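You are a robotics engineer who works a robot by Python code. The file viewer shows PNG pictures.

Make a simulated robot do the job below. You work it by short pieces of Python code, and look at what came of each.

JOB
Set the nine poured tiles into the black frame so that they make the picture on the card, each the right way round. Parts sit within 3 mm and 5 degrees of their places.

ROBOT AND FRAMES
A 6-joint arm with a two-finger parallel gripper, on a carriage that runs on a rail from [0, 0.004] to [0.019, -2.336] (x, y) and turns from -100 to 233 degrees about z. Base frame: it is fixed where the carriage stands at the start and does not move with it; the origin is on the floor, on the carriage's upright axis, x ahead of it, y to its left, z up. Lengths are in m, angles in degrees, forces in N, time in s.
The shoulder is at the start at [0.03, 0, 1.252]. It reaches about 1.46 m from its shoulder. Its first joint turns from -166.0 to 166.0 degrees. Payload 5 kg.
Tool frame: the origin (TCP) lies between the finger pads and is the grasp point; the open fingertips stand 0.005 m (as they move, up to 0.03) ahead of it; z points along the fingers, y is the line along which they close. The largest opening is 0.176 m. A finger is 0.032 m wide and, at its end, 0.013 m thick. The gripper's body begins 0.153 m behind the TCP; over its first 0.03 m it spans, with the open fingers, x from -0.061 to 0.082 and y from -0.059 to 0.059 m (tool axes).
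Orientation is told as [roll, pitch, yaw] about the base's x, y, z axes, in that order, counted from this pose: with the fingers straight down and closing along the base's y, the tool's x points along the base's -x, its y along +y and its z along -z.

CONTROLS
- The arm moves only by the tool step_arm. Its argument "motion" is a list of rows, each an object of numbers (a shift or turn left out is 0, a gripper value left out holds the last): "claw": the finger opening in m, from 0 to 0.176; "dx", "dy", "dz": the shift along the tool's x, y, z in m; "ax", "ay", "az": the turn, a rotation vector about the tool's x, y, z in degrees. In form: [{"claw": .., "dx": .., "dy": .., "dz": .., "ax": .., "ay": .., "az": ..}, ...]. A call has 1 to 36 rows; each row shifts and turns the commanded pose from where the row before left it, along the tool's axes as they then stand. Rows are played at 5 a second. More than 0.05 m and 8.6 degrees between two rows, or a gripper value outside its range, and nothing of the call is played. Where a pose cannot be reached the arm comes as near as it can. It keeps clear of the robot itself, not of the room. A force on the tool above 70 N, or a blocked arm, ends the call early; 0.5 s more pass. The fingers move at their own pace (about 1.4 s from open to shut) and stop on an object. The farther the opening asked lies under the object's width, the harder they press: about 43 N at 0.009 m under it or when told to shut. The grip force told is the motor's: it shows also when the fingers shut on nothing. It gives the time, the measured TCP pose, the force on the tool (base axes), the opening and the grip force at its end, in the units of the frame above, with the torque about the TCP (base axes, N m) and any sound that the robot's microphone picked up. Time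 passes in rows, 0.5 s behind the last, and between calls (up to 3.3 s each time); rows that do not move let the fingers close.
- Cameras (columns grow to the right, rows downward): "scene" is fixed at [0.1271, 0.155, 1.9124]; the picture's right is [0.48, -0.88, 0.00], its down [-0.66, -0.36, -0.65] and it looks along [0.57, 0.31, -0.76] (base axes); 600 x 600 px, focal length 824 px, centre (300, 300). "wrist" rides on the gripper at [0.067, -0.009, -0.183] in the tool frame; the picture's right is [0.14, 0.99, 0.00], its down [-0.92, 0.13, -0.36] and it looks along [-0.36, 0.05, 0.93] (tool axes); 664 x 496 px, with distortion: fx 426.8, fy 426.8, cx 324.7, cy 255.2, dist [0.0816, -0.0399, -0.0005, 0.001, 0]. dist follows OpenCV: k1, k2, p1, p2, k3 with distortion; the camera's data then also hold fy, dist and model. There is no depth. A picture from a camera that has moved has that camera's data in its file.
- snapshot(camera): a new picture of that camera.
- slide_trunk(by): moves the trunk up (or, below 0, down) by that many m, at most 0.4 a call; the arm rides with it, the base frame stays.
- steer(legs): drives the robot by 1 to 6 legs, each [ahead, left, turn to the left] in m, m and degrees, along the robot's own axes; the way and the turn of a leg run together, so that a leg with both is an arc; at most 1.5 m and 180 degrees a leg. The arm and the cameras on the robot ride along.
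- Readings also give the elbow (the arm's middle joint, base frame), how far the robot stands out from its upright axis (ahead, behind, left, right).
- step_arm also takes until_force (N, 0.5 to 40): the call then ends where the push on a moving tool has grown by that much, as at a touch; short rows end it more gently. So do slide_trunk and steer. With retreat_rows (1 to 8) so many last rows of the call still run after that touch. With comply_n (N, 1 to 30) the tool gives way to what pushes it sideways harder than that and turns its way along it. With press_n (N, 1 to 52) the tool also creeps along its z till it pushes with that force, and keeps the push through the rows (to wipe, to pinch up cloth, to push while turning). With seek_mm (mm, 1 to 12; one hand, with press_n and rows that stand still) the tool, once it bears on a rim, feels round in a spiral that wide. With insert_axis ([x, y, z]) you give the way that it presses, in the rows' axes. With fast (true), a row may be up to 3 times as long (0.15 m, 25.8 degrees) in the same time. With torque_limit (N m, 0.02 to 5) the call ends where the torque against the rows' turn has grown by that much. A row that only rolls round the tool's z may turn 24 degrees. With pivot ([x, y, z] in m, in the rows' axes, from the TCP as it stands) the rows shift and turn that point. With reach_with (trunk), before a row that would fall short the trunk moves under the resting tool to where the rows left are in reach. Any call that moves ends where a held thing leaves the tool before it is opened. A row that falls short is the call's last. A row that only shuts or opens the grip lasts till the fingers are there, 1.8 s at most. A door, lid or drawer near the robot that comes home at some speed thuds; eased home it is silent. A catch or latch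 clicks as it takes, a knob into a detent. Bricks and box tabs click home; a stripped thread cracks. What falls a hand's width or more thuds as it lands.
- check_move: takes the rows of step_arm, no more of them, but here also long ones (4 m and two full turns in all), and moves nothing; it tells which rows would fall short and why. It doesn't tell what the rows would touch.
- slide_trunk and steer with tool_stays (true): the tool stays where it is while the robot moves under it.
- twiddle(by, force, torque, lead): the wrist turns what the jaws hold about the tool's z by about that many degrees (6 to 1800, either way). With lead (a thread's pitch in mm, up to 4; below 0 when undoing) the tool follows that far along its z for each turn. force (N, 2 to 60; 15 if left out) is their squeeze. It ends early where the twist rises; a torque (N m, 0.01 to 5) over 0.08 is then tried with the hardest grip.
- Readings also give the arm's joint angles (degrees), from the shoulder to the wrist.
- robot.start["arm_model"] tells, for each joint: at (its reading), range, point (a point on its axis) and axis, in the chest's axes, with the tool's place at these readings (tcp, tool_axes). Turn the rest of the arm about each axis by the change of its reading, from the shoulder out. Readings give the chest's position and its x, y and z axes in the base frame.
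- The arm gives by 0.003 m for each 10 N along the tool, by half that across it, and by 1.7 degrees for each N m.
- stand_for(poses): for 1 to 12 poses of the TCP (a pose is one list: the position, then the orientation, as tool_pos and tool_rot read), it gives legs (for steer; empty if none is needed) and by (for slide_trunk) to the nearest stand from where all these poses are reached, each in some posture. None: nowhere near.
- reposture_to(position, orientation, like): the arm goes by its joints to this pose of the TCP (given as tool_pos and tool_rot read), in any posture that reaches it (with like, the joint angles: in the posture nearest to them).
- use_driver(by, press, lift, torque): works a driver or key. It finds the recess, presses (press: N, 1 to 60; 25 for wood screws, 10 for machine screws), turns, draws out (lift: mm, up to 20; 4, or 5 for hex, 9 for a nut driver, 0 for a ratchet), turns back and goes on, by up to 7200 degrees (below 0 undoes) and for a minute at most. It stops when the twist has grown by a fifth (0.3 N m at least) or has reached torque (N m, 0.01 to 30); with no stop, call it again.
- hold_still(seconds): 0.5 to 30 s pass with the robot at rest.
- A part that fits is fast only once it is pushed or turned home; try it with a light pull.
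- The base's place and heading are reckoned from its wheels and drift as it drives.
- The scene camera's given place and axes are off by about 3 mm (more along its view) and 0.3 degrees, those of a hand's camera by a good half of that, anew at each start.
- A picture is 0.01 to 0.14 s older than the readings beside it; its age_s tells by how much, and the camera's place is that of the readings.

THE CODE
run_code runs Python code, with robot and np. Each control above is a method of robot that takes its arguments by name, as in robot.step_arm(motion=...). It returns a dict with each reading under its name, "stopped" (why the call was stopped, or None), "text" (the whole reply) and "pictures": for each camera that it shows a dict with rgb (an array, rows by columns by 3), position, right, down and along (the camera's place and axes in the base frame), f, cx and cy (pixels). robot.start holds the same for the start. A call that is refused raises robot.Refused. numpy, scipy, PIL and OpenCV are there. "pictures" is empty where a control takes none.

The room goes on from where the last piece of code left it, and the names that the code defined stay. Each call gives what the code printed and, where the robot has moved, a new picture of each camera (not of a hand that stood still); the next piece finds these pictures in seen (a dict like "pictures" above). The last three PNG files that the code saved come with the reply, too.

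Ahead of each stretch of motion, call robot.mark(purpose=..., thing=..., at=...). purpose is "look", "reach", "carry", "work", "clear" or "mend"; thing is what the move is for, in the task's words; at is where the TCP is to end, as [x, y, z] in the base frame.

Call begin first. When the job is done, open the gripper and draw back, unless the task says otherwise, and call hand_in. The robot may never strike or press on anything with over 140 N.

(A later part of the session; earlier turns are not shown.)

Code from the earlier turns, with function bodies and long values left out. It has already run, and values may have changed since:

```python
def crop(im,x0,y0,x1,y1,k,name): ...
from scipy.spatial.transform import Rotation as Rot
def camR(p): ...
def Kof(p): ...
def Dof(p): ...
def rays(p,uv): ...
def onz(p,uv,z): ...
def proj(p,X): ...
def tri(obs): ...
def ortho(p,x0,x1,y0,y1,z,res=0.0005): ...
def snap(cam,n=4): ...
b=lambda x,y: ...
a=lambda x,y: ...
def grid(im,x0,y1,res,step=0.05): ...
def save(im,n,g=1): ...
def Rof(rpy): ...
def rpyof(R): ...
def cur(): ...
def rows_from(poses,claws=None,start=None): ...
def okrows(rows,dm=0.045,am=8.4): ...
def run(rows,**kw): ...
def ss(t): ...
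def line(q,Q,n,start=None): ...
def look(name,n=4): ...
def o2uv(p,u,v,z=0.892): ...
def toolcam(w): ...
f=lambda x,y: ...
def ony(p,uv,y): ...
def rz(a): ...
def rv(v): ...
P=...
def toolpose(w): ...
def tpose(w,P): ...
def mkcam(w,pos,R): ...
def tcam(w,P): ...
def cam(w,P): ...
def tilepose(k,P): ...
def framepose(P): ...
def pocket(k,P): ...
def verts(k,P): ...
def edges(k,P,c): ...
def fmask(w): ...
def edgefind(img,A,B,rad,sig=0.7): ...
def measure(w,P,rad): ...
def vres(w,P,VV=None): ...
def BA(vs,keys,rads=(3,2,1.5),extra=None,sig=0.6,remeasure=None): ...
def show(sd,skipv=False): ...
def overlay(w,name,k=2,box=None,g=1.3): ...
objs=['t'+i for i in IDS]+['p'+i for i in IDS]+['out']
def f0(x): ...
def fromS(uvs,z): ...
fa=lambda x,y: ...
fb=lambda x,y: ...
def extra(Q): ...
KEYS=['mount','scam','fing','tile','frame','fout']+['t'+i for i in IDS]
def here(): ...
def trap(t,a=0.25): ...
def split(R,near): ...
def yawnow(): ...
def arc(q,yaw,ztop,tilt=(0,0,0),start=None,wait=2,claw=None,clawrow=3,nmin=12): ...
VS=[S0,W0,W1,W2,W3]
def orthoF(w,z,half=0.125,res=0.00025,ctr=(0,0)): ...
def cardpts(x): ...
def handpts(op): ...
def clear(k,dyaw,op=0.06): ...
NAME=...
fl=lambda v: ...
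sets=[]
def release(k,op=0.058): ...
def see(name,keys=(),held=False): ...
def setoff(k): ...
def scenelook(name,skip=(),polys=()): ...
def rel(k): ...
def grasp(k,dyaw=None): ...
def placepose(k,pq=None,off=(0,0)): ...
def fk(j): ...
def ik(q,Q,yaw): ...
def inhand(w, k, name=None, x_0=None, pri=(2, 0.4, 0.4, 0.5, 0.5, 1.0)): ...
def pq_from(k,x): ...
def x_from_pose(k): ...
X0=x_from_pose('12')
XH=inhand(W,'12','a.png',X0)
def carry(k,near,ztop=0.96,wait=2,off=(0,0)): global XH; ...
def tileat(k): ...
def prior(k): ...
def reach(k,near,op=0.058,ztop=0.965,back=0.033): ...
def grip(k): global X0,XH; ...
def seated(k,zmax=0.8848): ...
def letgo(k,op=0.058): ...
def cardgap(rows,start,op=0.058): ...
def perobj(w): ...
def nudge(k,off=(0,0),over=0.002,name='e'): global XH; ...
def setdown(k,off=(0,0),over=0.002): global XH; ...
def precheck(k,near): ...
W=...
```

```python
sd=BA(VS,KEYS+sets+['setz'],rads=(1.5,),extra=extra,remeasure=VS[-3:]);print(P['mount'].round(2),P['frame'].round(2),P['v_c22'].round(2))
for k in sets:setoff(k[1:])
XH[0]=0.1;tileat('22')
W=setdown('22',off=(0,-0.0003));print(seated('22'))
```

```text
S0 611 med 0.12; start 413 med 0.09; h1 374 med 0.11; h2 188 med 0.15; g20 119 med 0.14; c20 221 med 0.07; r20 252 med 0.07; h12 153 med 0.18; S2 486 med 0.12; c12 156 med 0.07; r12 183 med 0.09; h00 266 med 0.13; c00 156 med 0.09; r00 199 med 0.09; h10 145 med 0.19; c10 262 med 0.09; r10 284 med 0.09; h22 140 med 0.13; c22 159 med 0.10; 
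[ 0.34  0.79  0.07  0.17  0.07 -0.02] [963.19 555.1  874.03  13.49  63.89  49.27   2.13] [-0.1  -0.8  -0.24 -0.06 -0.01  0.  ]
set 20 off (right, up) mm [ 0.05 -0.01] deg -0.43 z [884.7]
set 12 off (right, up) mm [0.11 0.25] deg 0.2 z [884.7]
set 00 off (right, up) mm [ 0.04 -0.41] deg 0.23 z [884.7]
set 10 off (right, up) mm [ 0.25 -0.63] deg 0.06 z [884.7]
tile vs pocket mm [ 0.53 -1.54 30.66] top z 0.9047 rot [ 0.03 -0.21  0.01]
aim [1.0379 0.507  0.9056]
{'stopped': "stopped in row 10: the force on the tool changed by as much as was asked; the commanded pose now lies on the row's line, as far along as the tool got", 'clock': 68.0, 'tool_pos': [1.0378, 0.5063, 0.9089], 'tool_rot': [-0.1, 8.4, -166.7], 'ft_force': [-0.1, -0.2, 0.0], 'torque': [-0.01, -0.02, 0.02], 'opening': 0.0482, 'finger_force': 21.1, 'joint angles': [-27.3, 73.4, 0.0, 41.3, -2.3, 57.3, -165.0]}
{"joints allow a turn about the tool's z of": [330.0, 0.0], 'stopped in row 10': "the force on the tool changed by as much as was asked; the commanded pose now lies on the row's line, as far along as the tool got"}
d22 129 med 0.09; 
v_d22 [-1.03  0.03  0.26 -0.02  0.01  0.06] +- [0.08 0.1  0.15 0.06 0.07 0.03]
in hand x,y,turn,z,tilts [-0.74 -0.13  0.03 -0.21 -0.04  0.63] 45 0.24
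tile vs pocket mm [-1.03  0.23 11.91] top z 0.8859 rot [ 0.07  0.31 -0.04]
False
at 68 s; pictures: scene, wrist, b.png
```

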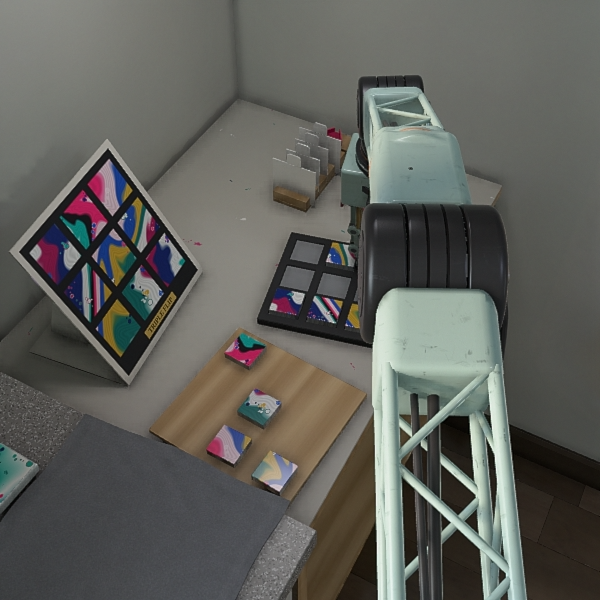

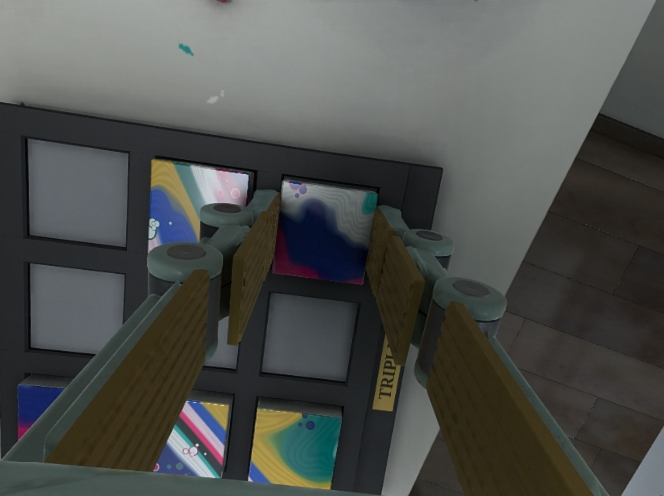

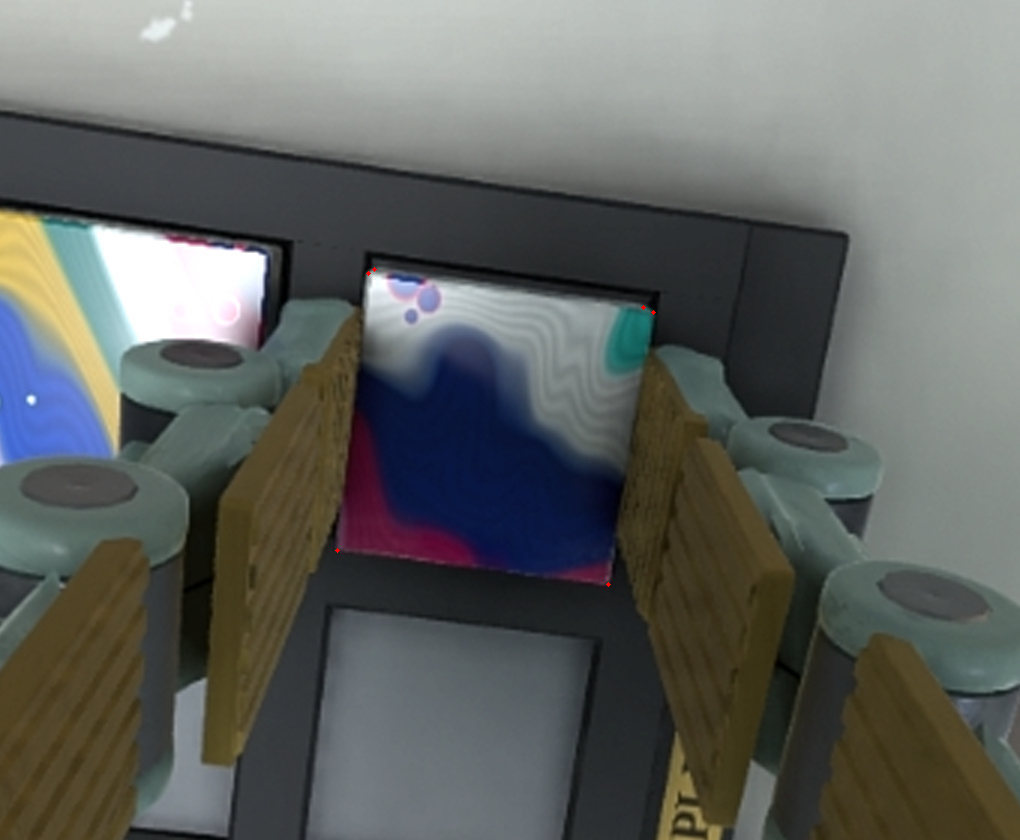

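```python
def release(k,op=0.058,settle=None):
    p,R=cur()
    robot.mark(purpose='clear',thing=NAME[k],at=fl(p+[0,0,.03]))
    pre=rows_from([(p+np.array(settle),R)]) if settle is not None else []
    up=[(p+[0,0,d],R) for d in((0.003,0.009,0.018,0.026,0.03) if op<0.055 else (0.005,0.015,0.025,0.03))]
    run(pre+[{'claw':op}]+rows_from(up))
    P['s'+k]=np.r_[pocket(k,P)[0][:2]*1000,P['frame'][3]];objs.remove('p'+k);objs.append('s'+k);sets.append('s'+k)
def letgo(k,op=0.058,settle=None):
    release(k,op,settle);w=see('r'+k,['s'+k]);setoff(k);VS.append(w);overlay(w,'a.png',2);perobj(w);return w
W=letgo('22',0.052,settle=[0.0004,-0.0003,-0.0008])
crop(np.clip(W['rgb']*1.6,0,255).astype(np.uint8),130,120,450,320,4,'b.png')
```

```text
{'stopped': None, 'clock': 70.0, 'tool_pos': [1.0379, 0.5065, 0.9384], 'tool_rot': [-0.1, 8.4, -166.7], 'ft_force': [-0.3, 0.0, 0.0], 'torque': [0.0, 0.01, 0.01], 'opening': 0.0522, 'finger_force': 0.1, 'joint angles': [-27.2, 71.8, 0.0, 41.4, -2.2, 58.7, -165.1]}
{"joints allow a turn about the tool's z of": [330.0, 0.0]}
r22 179 med 0.09; 
s22 [1039.45  507.91   13.34] +- [0.15 0.15 0.42]
v_r22 [ 0.07 -0.81 -0.06 -0.05  0.03 -0.  ] +- [0.1  0.12 0.16 0.05 0.06 0.03]
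set 22 off (right, up) mm [-0.74  0.21] deg -0.15 z [884.7]
p01 13 0.06; p02 32 0.07; p21 32 0.06; out 41 0.05; s20 31 0.24; s12 6 0.31; s22 24 0.21;
at 70 s; pictures: scene, wrist, a.png, b.png
```

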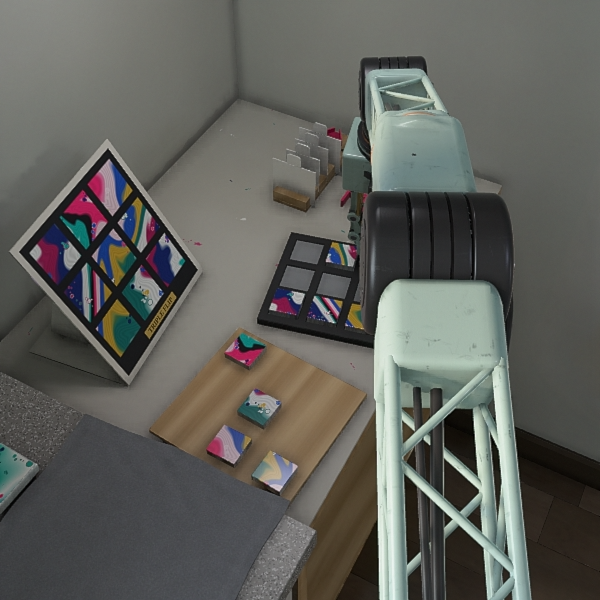

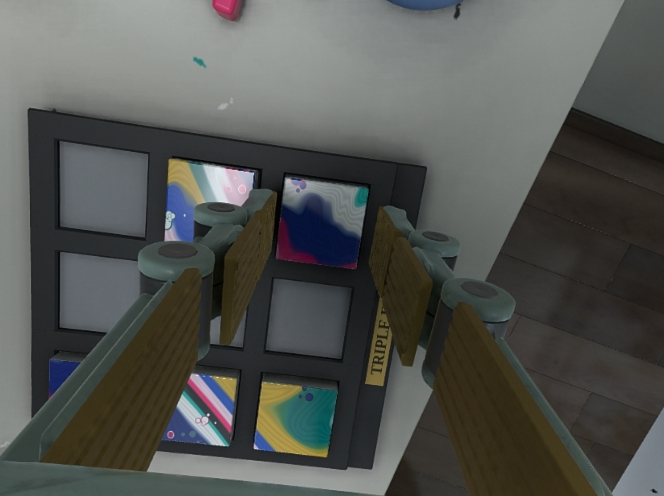

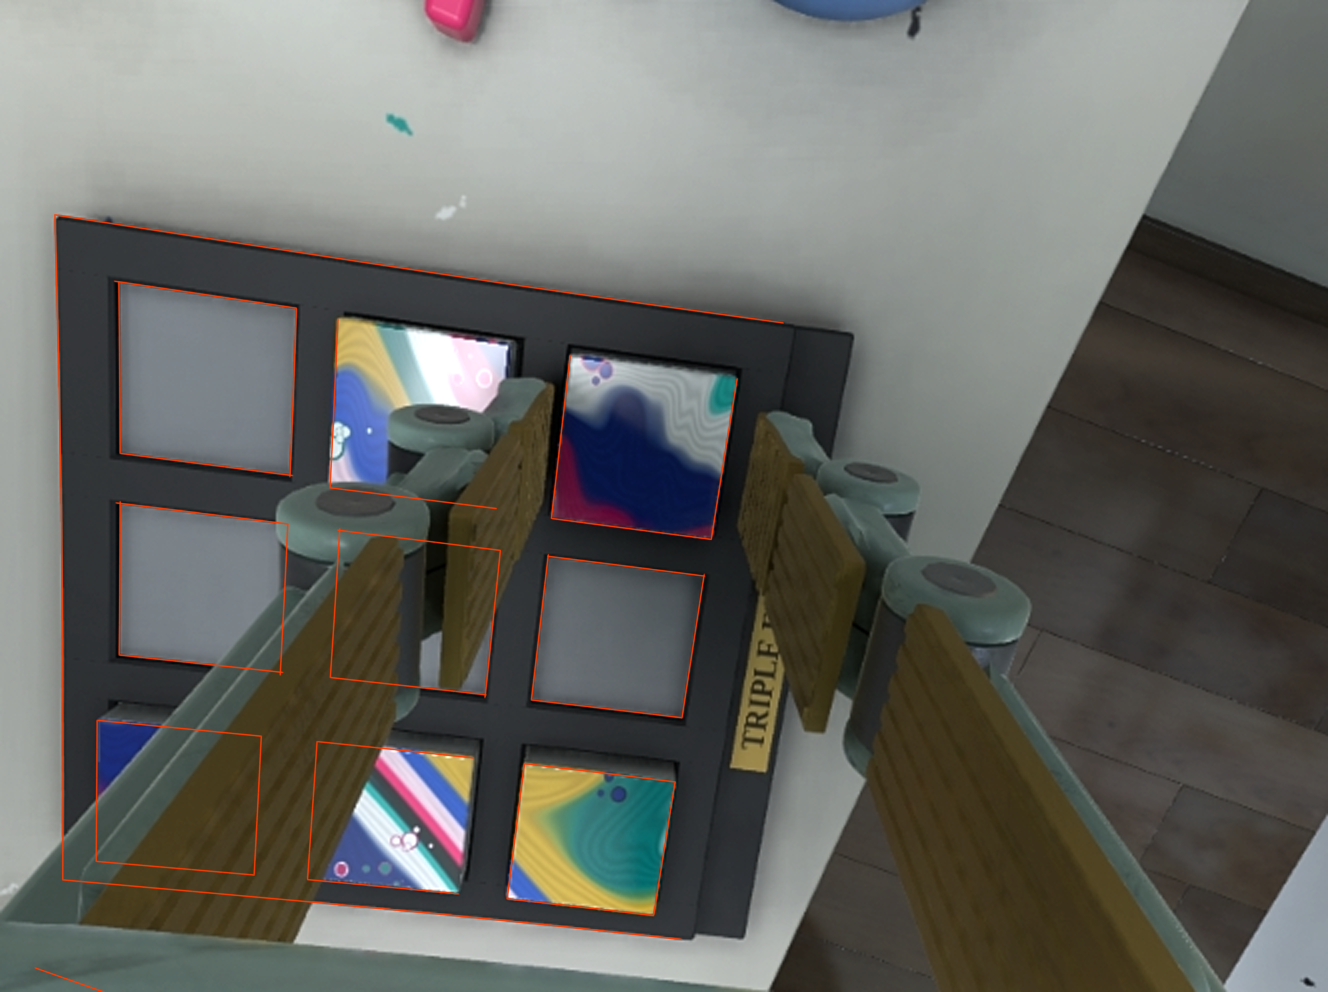

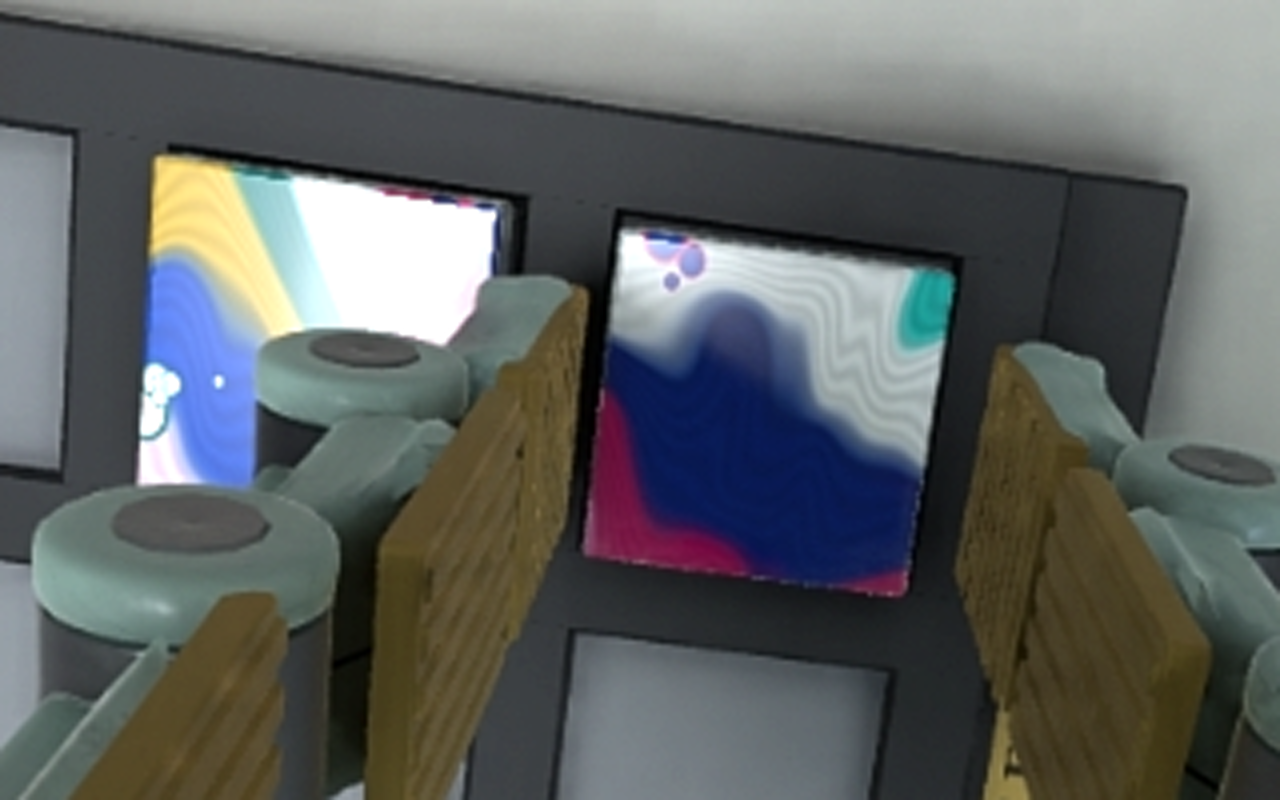

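```python
SETZ=P['frame'][2]/1000+0.010
def seated(k):
    q,Q=here();p,Qr=pq_from(k,(XH+X0)/2);Rn=Q@Qr.T;cn_=q-Rn@p;pc,pR=pocket(k,P)
    return abs((pR.T@(cn_-pc))[:2]).max()<0.0013 and cn_[2]-pc[2]<0.0116
W=reach('11',176)
S3=scenelook('S3');crop(np.clip(S3['rgb']*1.6,0,255).astype(np.uint8),250,220,430,360,6,'a.png')
```

```text
15 every row is in reach
{'stopped': None, 'clock': 73.4, 'tool_pos': [0.6098, 0.4655, 0.9399], 'tool_rot': [0.1, -0.1, 176.2], 'ft_force': [0.4, 0.3, 1.1], 'torque': [0.0, 0.02, -0.03], 'opening': 0.0582, 'finger_force': 0.1, 'joint angles': [-38.7, 45.6, 0.0, 108.2, 0.2, 26.3, -137.6]}
{"joints allow a turn about the tool's z of": [310.0, -30.0]}
h11 92 med 0.21; 
v_h11 [-0.33 -0.22  0.07  0.   -0.01 -0.01] +- [0.12 0.12 0.23 0.07 0.08 0.05]
t02 25 0.18; t11 36 0.25; t21 31 0.21;
at 73 s; pictures: scene, wrist, b.png, a.png
```

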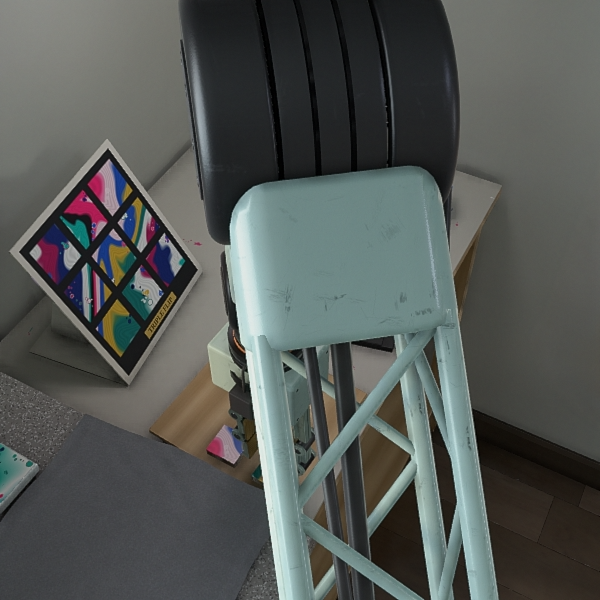

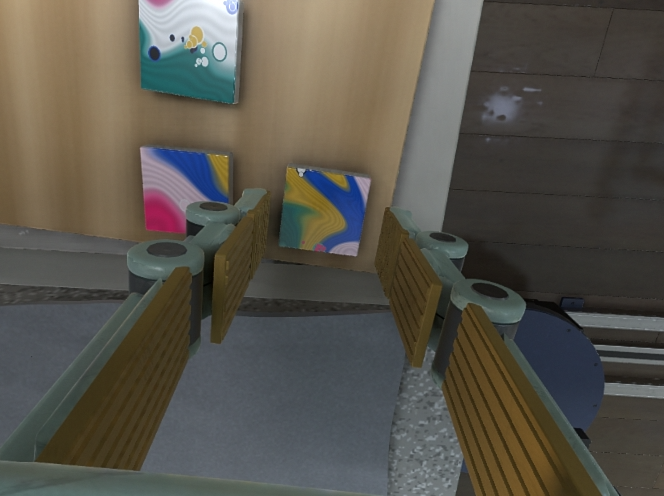

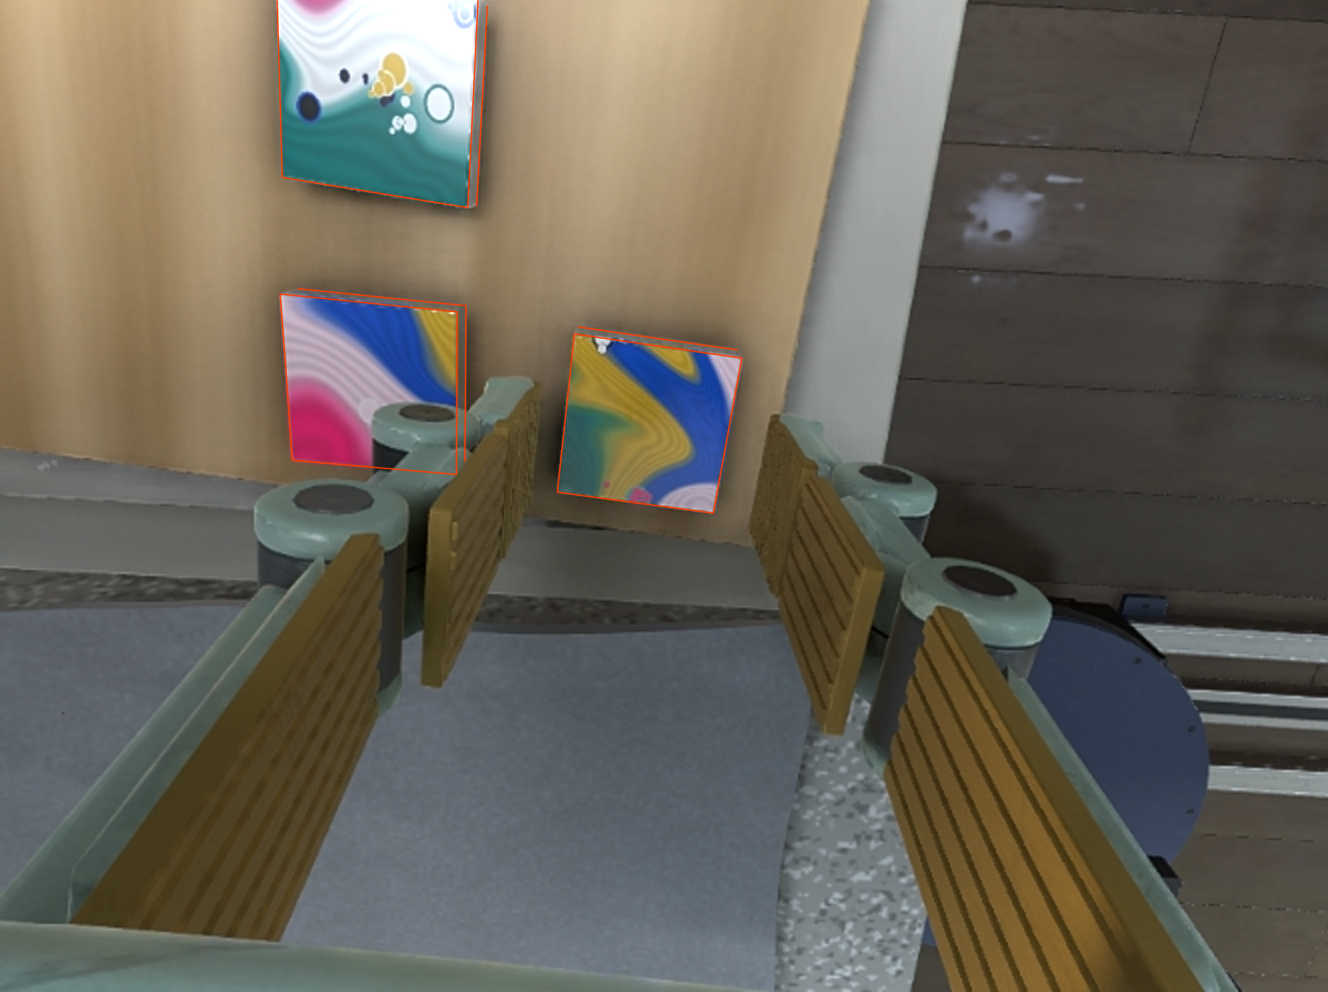

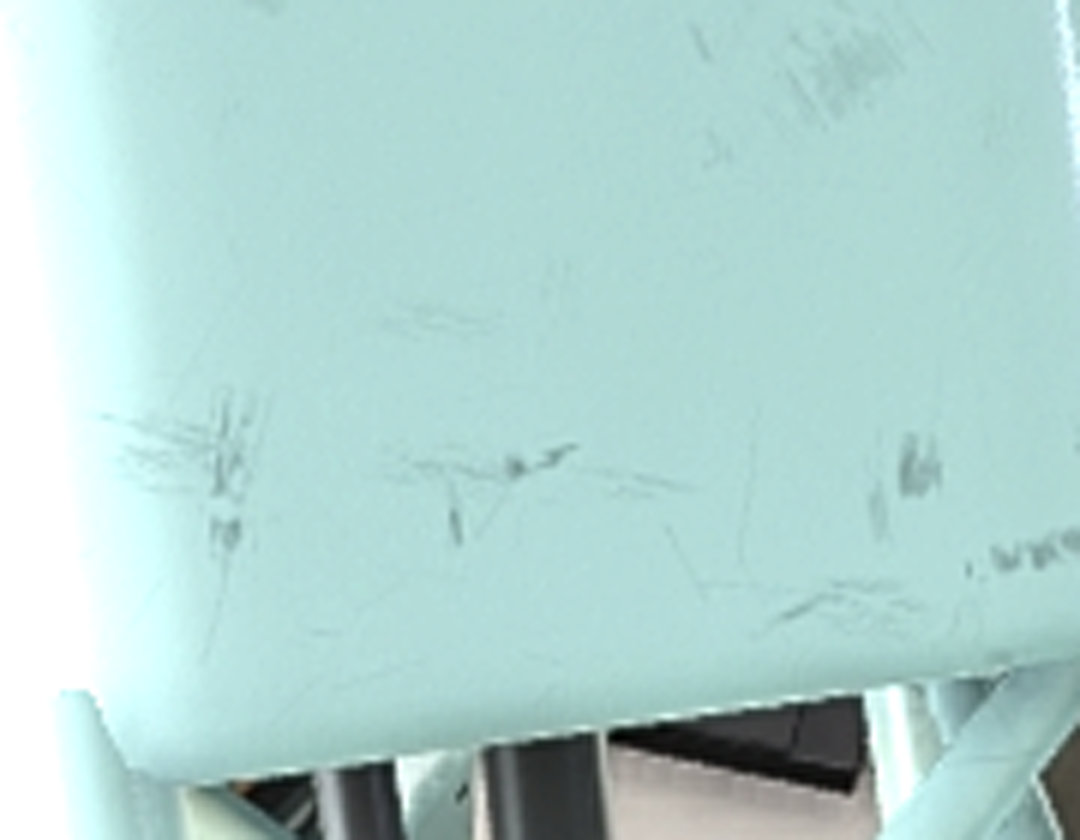

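```python
if precheck('11',13):
    W=grip('11');W=carry('11',13)
```

```text
30 every row is in reach card gap 0.177
{'stopped': None, 'clock': 75.5, 'tool_pos': [0.6104, 0.4659, 0.901], 'tool_rot': [-0.1, -0.3, 176.1], 'ft_force': [0.3, 0.5, -0.3], 'torque': [-0.01, 0.02, -0.02], 'opening': 0.0481, 'finger_force': 20.8, 'joint angles': [-38.7, 48.5, 0.0, 108.0, 0.5, 23.7, -137.9]}
{"joints allow a turn about the tool's z of": [310.0, -30.0]}
g11 46 med 0.23; 
v_g11 [-0.62 -0.46  0.19  0.   -0.    0.02] +- [0.14 0.14 0.3  0.08 0.08 0.06]
by pose [ 0.6  -0.19  1.74] [ 0.04  0.25 -0.17]
in hand x,y,turn,z,tilts [ 0.17 -0.07 -0.06  1.8   0.01 -0.18] 47 0.14
28 every row is in reach
{'stopped': None, 'clock': 81.6, 'tool_pos': [0.9632, 0.5558, 0.9282], 'tool_rot': [0.1, -0.6, 13.3], 'ft_force': [-0.2, -0.3, -1.0], 'torque': [0.03, -0.07, -0.02], 'opening': 0.0481, 'finger_force': 20.9, 'joint angles': [-30.8, 72.5, 0.0, 40.7, -0.1, 66.3, 17.5]}
{"joints allow a turn about the tool's z of": [150.0, -190.0]}
c11 189 med 0.20; 
v_c11 [-0.32 -0.41  0.12  0.    0.04 -0.04] +- [0.07 0.09 0.1  0.06 0.06 0.03]
in hand x,y,turn,z,tilts [0.21 0.02 0.02 1.85 0.04 0.24] 49 0.14
tile vs pocket mm [-0.58 -0.17 33.21] top z 0.9072 rot [ 0.09 -0.2  -0.23]
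at 82 s; pictures: scene, wrist, a.png, b.png, c.png
```

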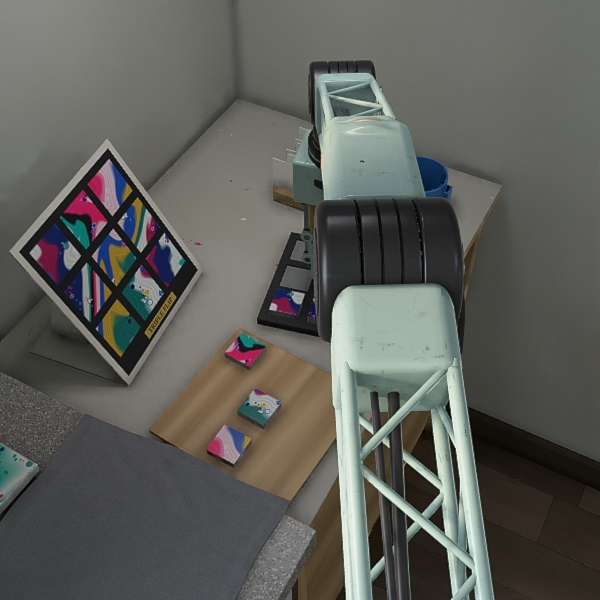

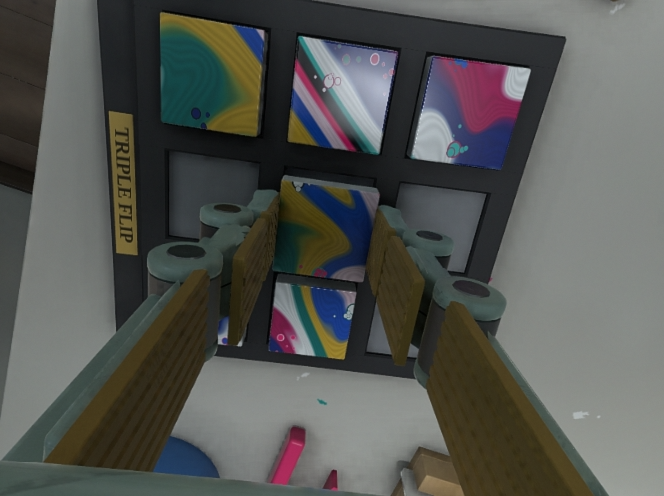

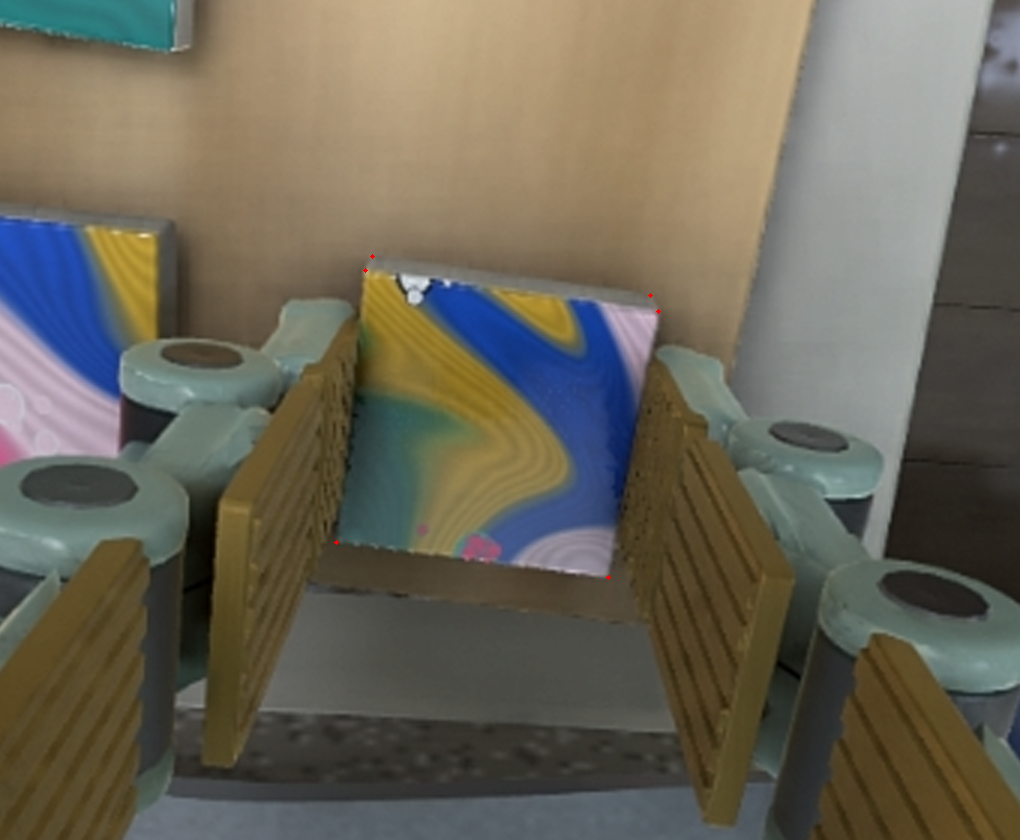

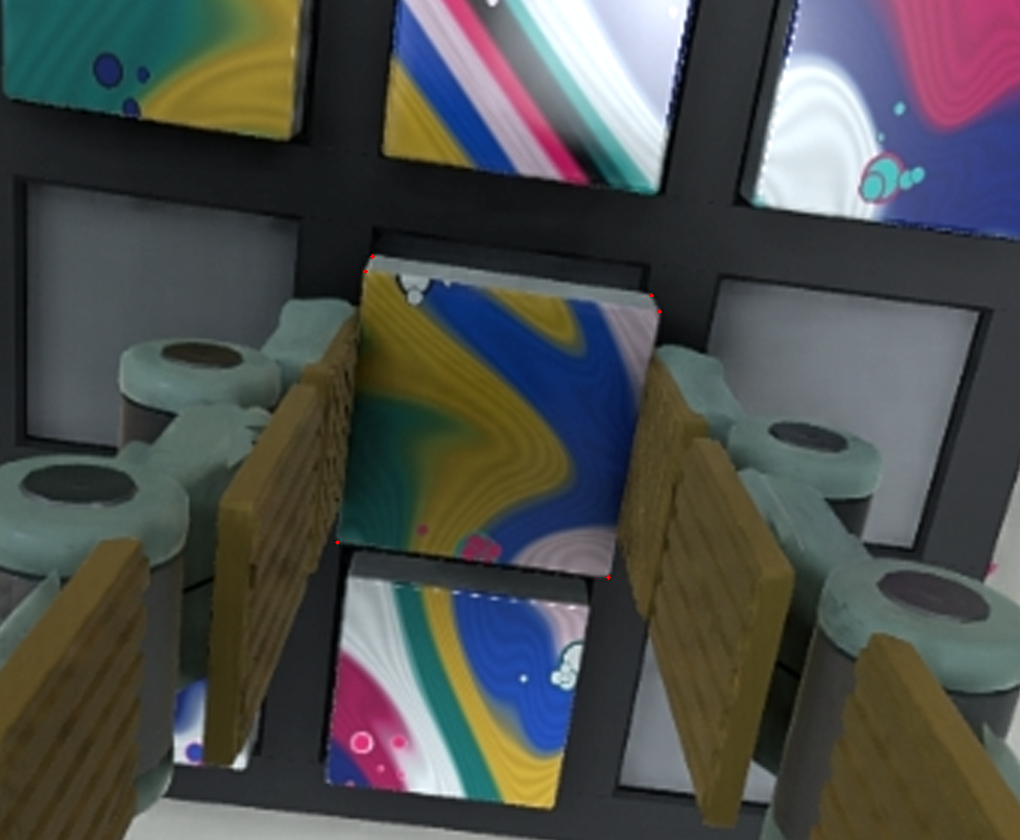

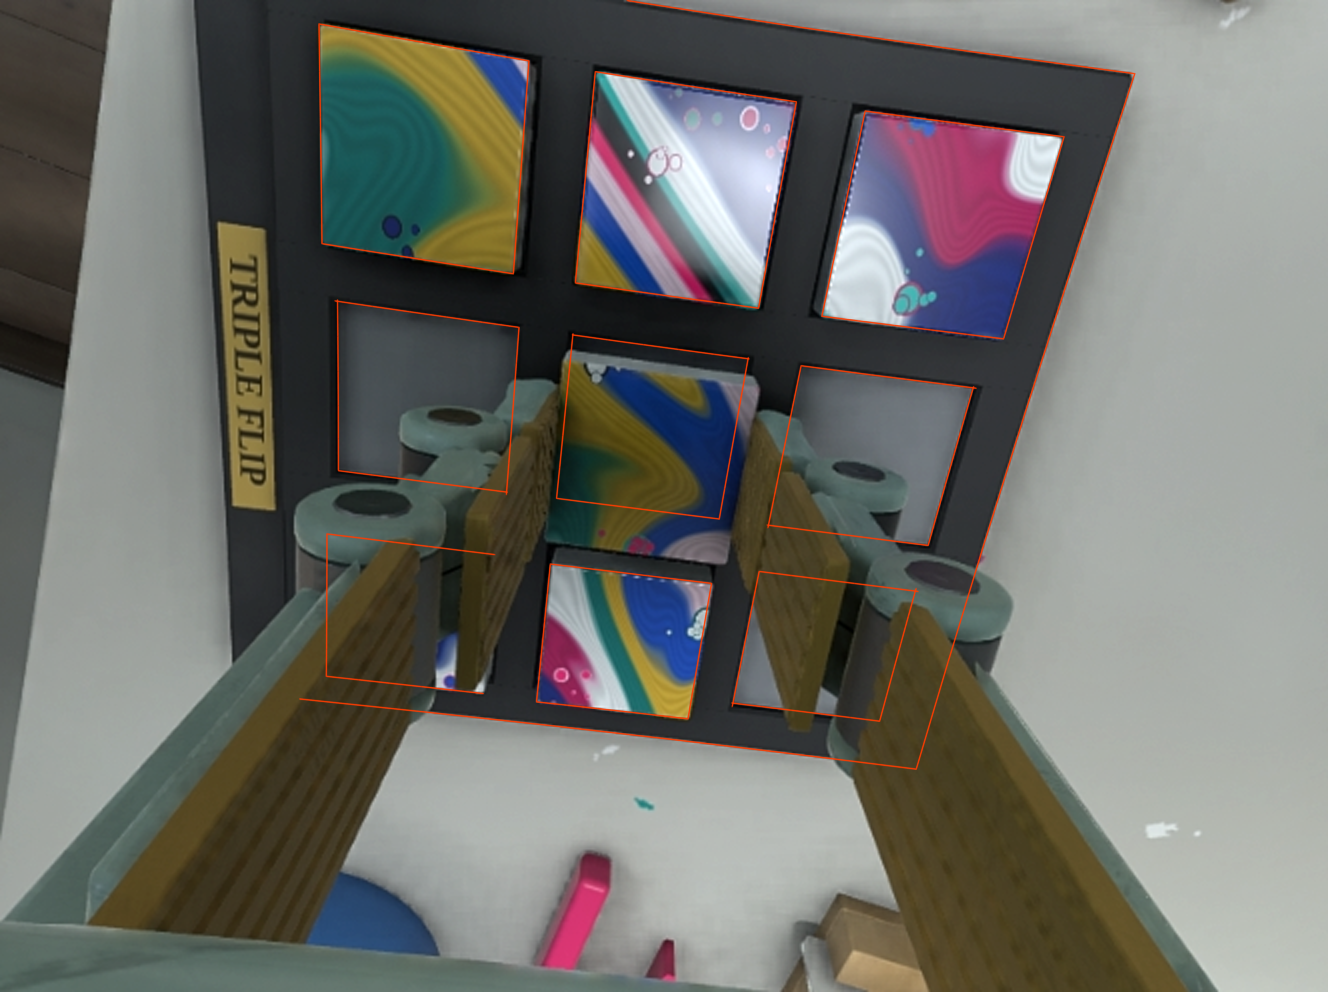

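```python
W=setdown('11')
if seated('11'):
    letgo('11');W=reach('02',-1)
```

```text
aim [0.9627 0.555  0.9029]
{'stopped': "stopped in row 10: the force on the tool changed by as much as was asked; the commanded pose now lies on the row's line, as far along as the tool got", 'clock': 84.3, 'tool_pos': [0.9634, 0.5554, 0.9052], 'tool_rot': [0.1, 0.0, 13.3], 'ft_force': [0.4, 0.1, 0.2], 'torque': [0.0, 0.04, 0.02], 'opening': 0.0481, 'finger_force': 20.7, 'joint angles': [-30.8, 74.2, 0.0, 39.5, -0.1, 66.3, 17.5]}
{"joints allow a turn about the tool's z of": [150.0, -190.0], 'stopped in row 10': "the force on the tool changed by as much as was asked; the commanded pose now lies on the row's line, as far along as the tool got"}
d11 179 med 0.20; 
v_d11 [-0.47 -0.42 -0.12  0.   -0.01 -0.04] +- [0.05 0.07 0.08 0.06 0.05 0.03]
in hand x,y,turn,z,tilts [ 0.02 -0.01 -0.03  1.99  0.03 -0.41] 48 0.18
tile vs pocket mm [-0.23 -0.18 10.65] top z 0.8847 rot [ 0.01 -0.43 -0.26]
{'stopped': None, 'clock': 86.0, 'tool_pos': [0.9631, 0.5558, 0.9346], 'tool_rot': [0.1, -0.1, 13.3], 'ft_force': [0.2, 0.2, 0.5], 'torque': [0.06, -0.04, -0.01], 'opening': 0.0581, 'finger_force': 0.0, 'joint angles': [-30.8, 72.5, 0.0, 39.8, -0.1, 67.7, 17.5]}
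{"joints allow a turn about the tool's z of": [150.0, -190.0]}
r11 229 med 0.19; 
s11 [962.95 554.74  13.04] +- [0.11 0.12 0.36]
v_r11 [-0.11 -0.87 -0.38 -0.02  0.01 -0.04] +- [0.08 0.09 0.1  0.07 0.06 0.03]
set 11 off (right, up) mm [-0.31 -0.29] deg -0.45 z [884.7]
p01 14 0.05; p02 8 0.03; p21 16 0.13; out 34 0.05; s20 32 0.33; s12 32 0.27; s00 31 0.34; s10 30 0.44; s11 32 0.3; 
13 every row is in reach
{'stopped': None, 'clock': 88.9, 'tool_pos': [0.6049, 0.5449, 0.9366], 'tool_rot': [-0.1, -12.1, -0.7], 'ft_force': [-0.3, 0.1, -0.4], 'torque': [-0.04, 0.01, -0.05], 'opening': 0.0581, 'finger_force': 0.0, 'joint angles': [-47.2, 46.3, 0.0, 108.2, -27.8, 19.5, 73.5]}
{"joints allow a turn about the tool's z of": [100.0, -240.0]}
h02 124 med 0.22; 
v_h02 [-0.16 -0.13  0.3  -0.02 -0.06 -0.02] +- [0.18 0.12 0.28 0.07 0.05 0.04]
t01 26 0.11; t02 30 0.53; t21 39 0.15;
at 89 s; pictures: scene, wrist, a.png, b.png
```

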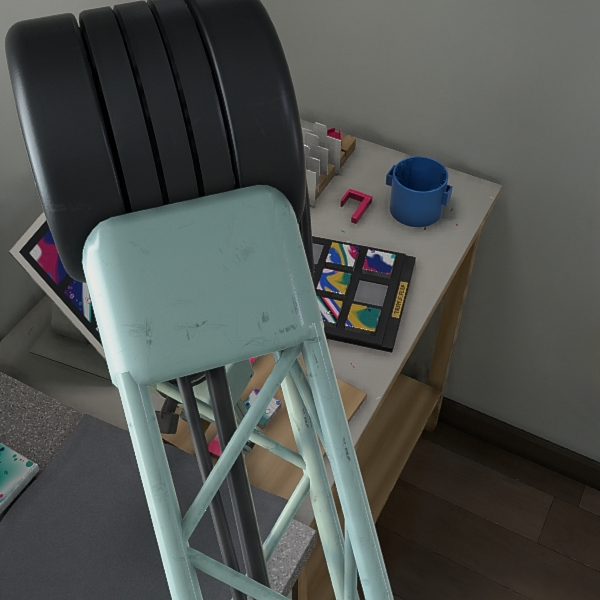

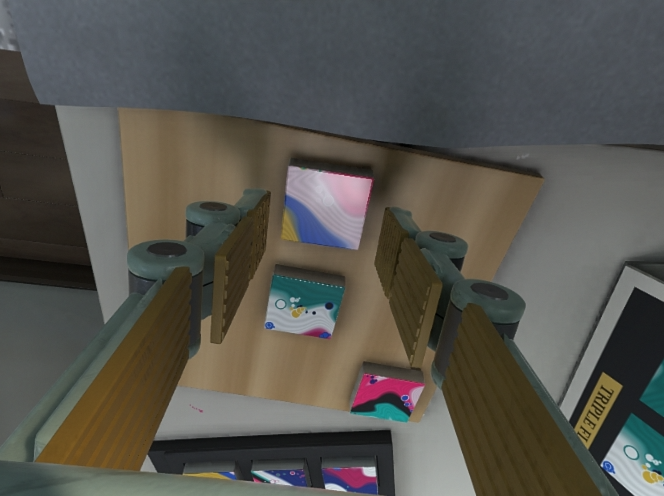

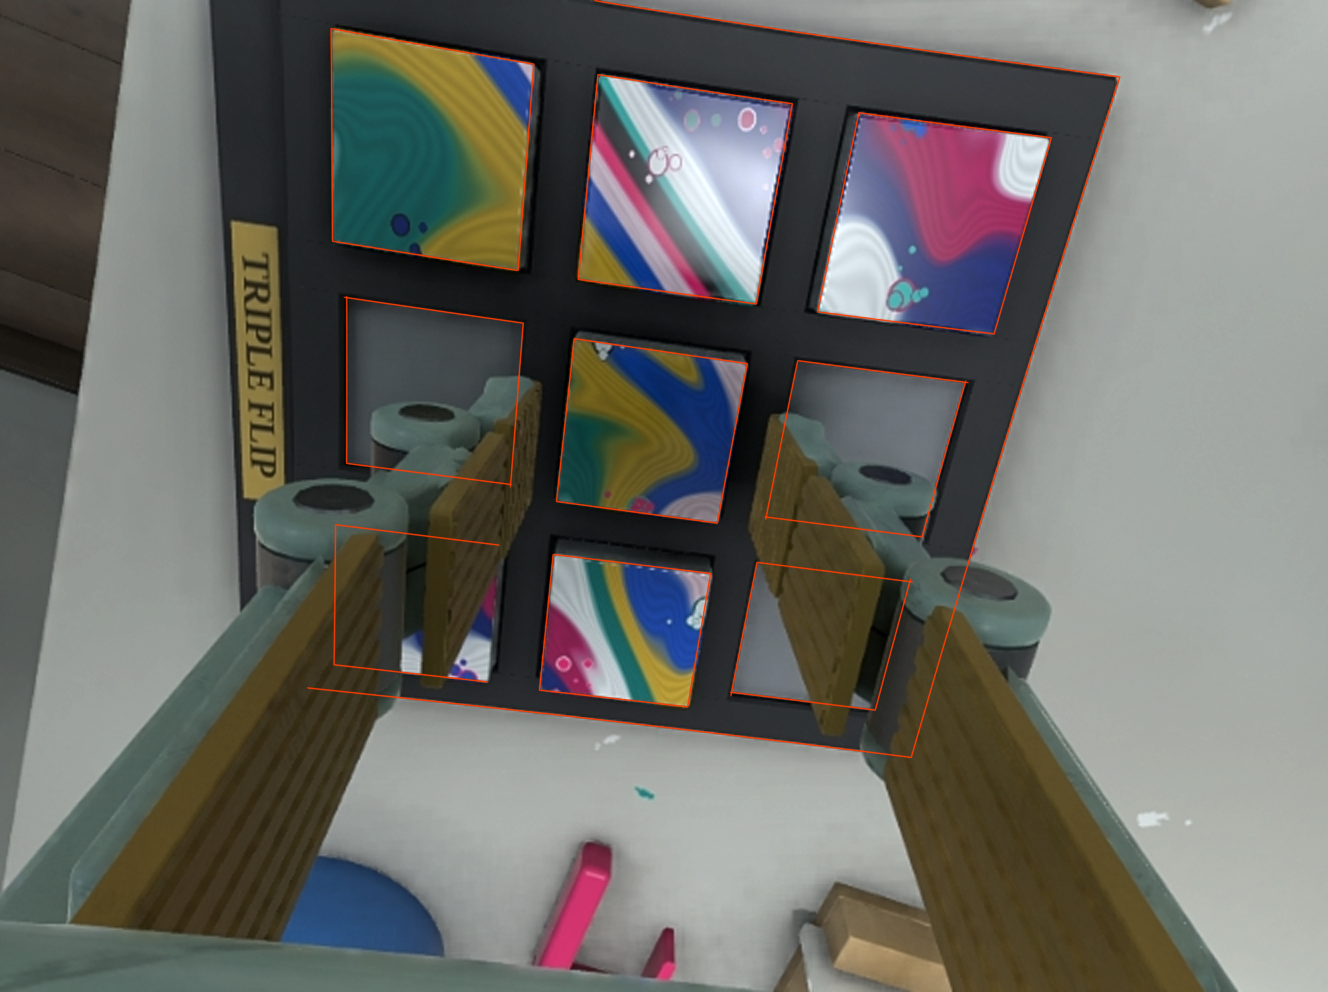

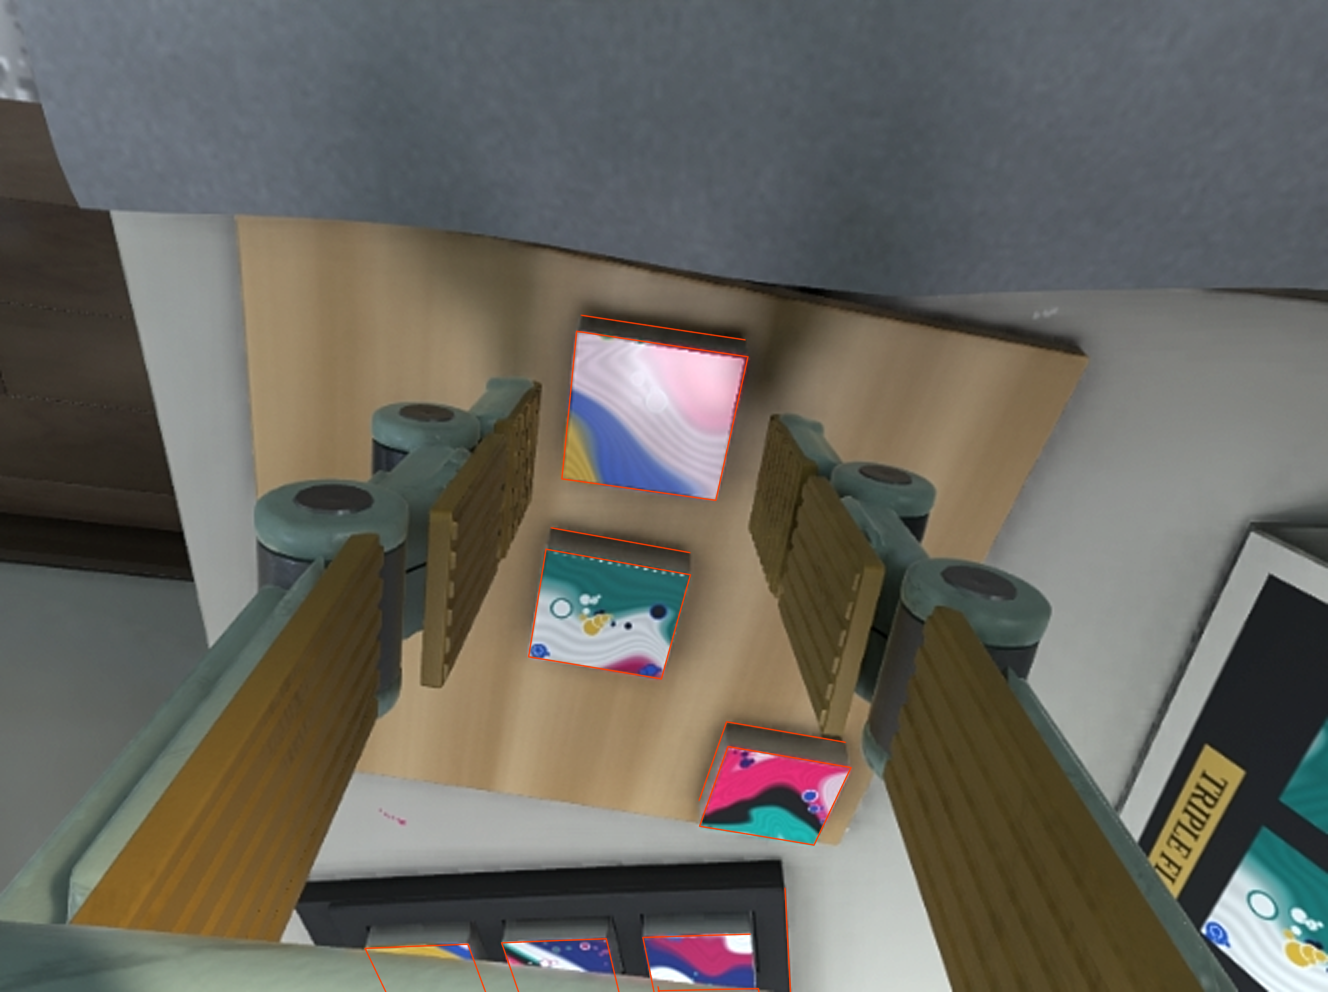

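```python
if precheck('02',13):
    W=grip('02');W=carry('02',13,off=(0,0.0003))
```

```text
18 every row is in reach card gap 0.131
{'stopped': None, 'clock': 90.8, 'tool_pos': [0.6131, 0.5437, 0.906], 'tool_rot': [-0.2, -11.7, -1.1], 'ft_force': [0.5, 0.4, 0.8], 'torque': [0.04, -0.02, -0.01], 'opening': 0.0478, 'finger_force': 21.9, 'joint angles': [-46.7, 49.0, 0.0, 107.3, -29.7, 18.0, 75.7]}
{"joints allow a turn about the tool's z of": [90.0, -250.0]}
g02 54 med 0.22; 
v_g02 [-0.56 -0.15 -0.47 -0.01  0.03 -0.05] +- [0.27 0.15 0.28 0.08 0.07 0.07]
by pose [-0.17  1.59 -0.29] [ 0.22 -0.29  0.1 ]
in hand x,y,turn,z,tilts [ 0.49  0.04 -0.05 -0.39  0.17  0.65] 50 0.2
16 every row is in reach
{'stopped': None, 'clock': 94.5, 'tool_pos': [1.0066, 0.63, 0.9319], 'tool_rot': [0.0, -12.1, 13.1], 'ft_force': [-0.6, 0.9, 0.1], 'torque': [0.03, -0.02, 0.04], 'opening': 0.0478, 'finger_force': 21.3, 'joint angles': [-34.1, 75.0, 0.0, 35.0, -5.1, 58.8, 23.2]}
{"joints allow a turn about the tool's z of": [150.0, -190.0]}
c02 148 med 0.15; 
v_c02 [-0.34  0.11  0.02  0.06 -0.   -0.04] +- [0.09 0.08 0.14 0.06 0.07 0.03]
in hand x,y,turn,z,tilts [-0.03 -0.02 -0.11 -0.2   0.06 -0.14] 48 0.11
tile vs pocket mm [-2.04 -1.53 33.69] top z 0.9077 rot [ 0.04 -0.21 -0.54]
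at 94 s; pictures: scene, wrist, a.png, b.png, c.png
```

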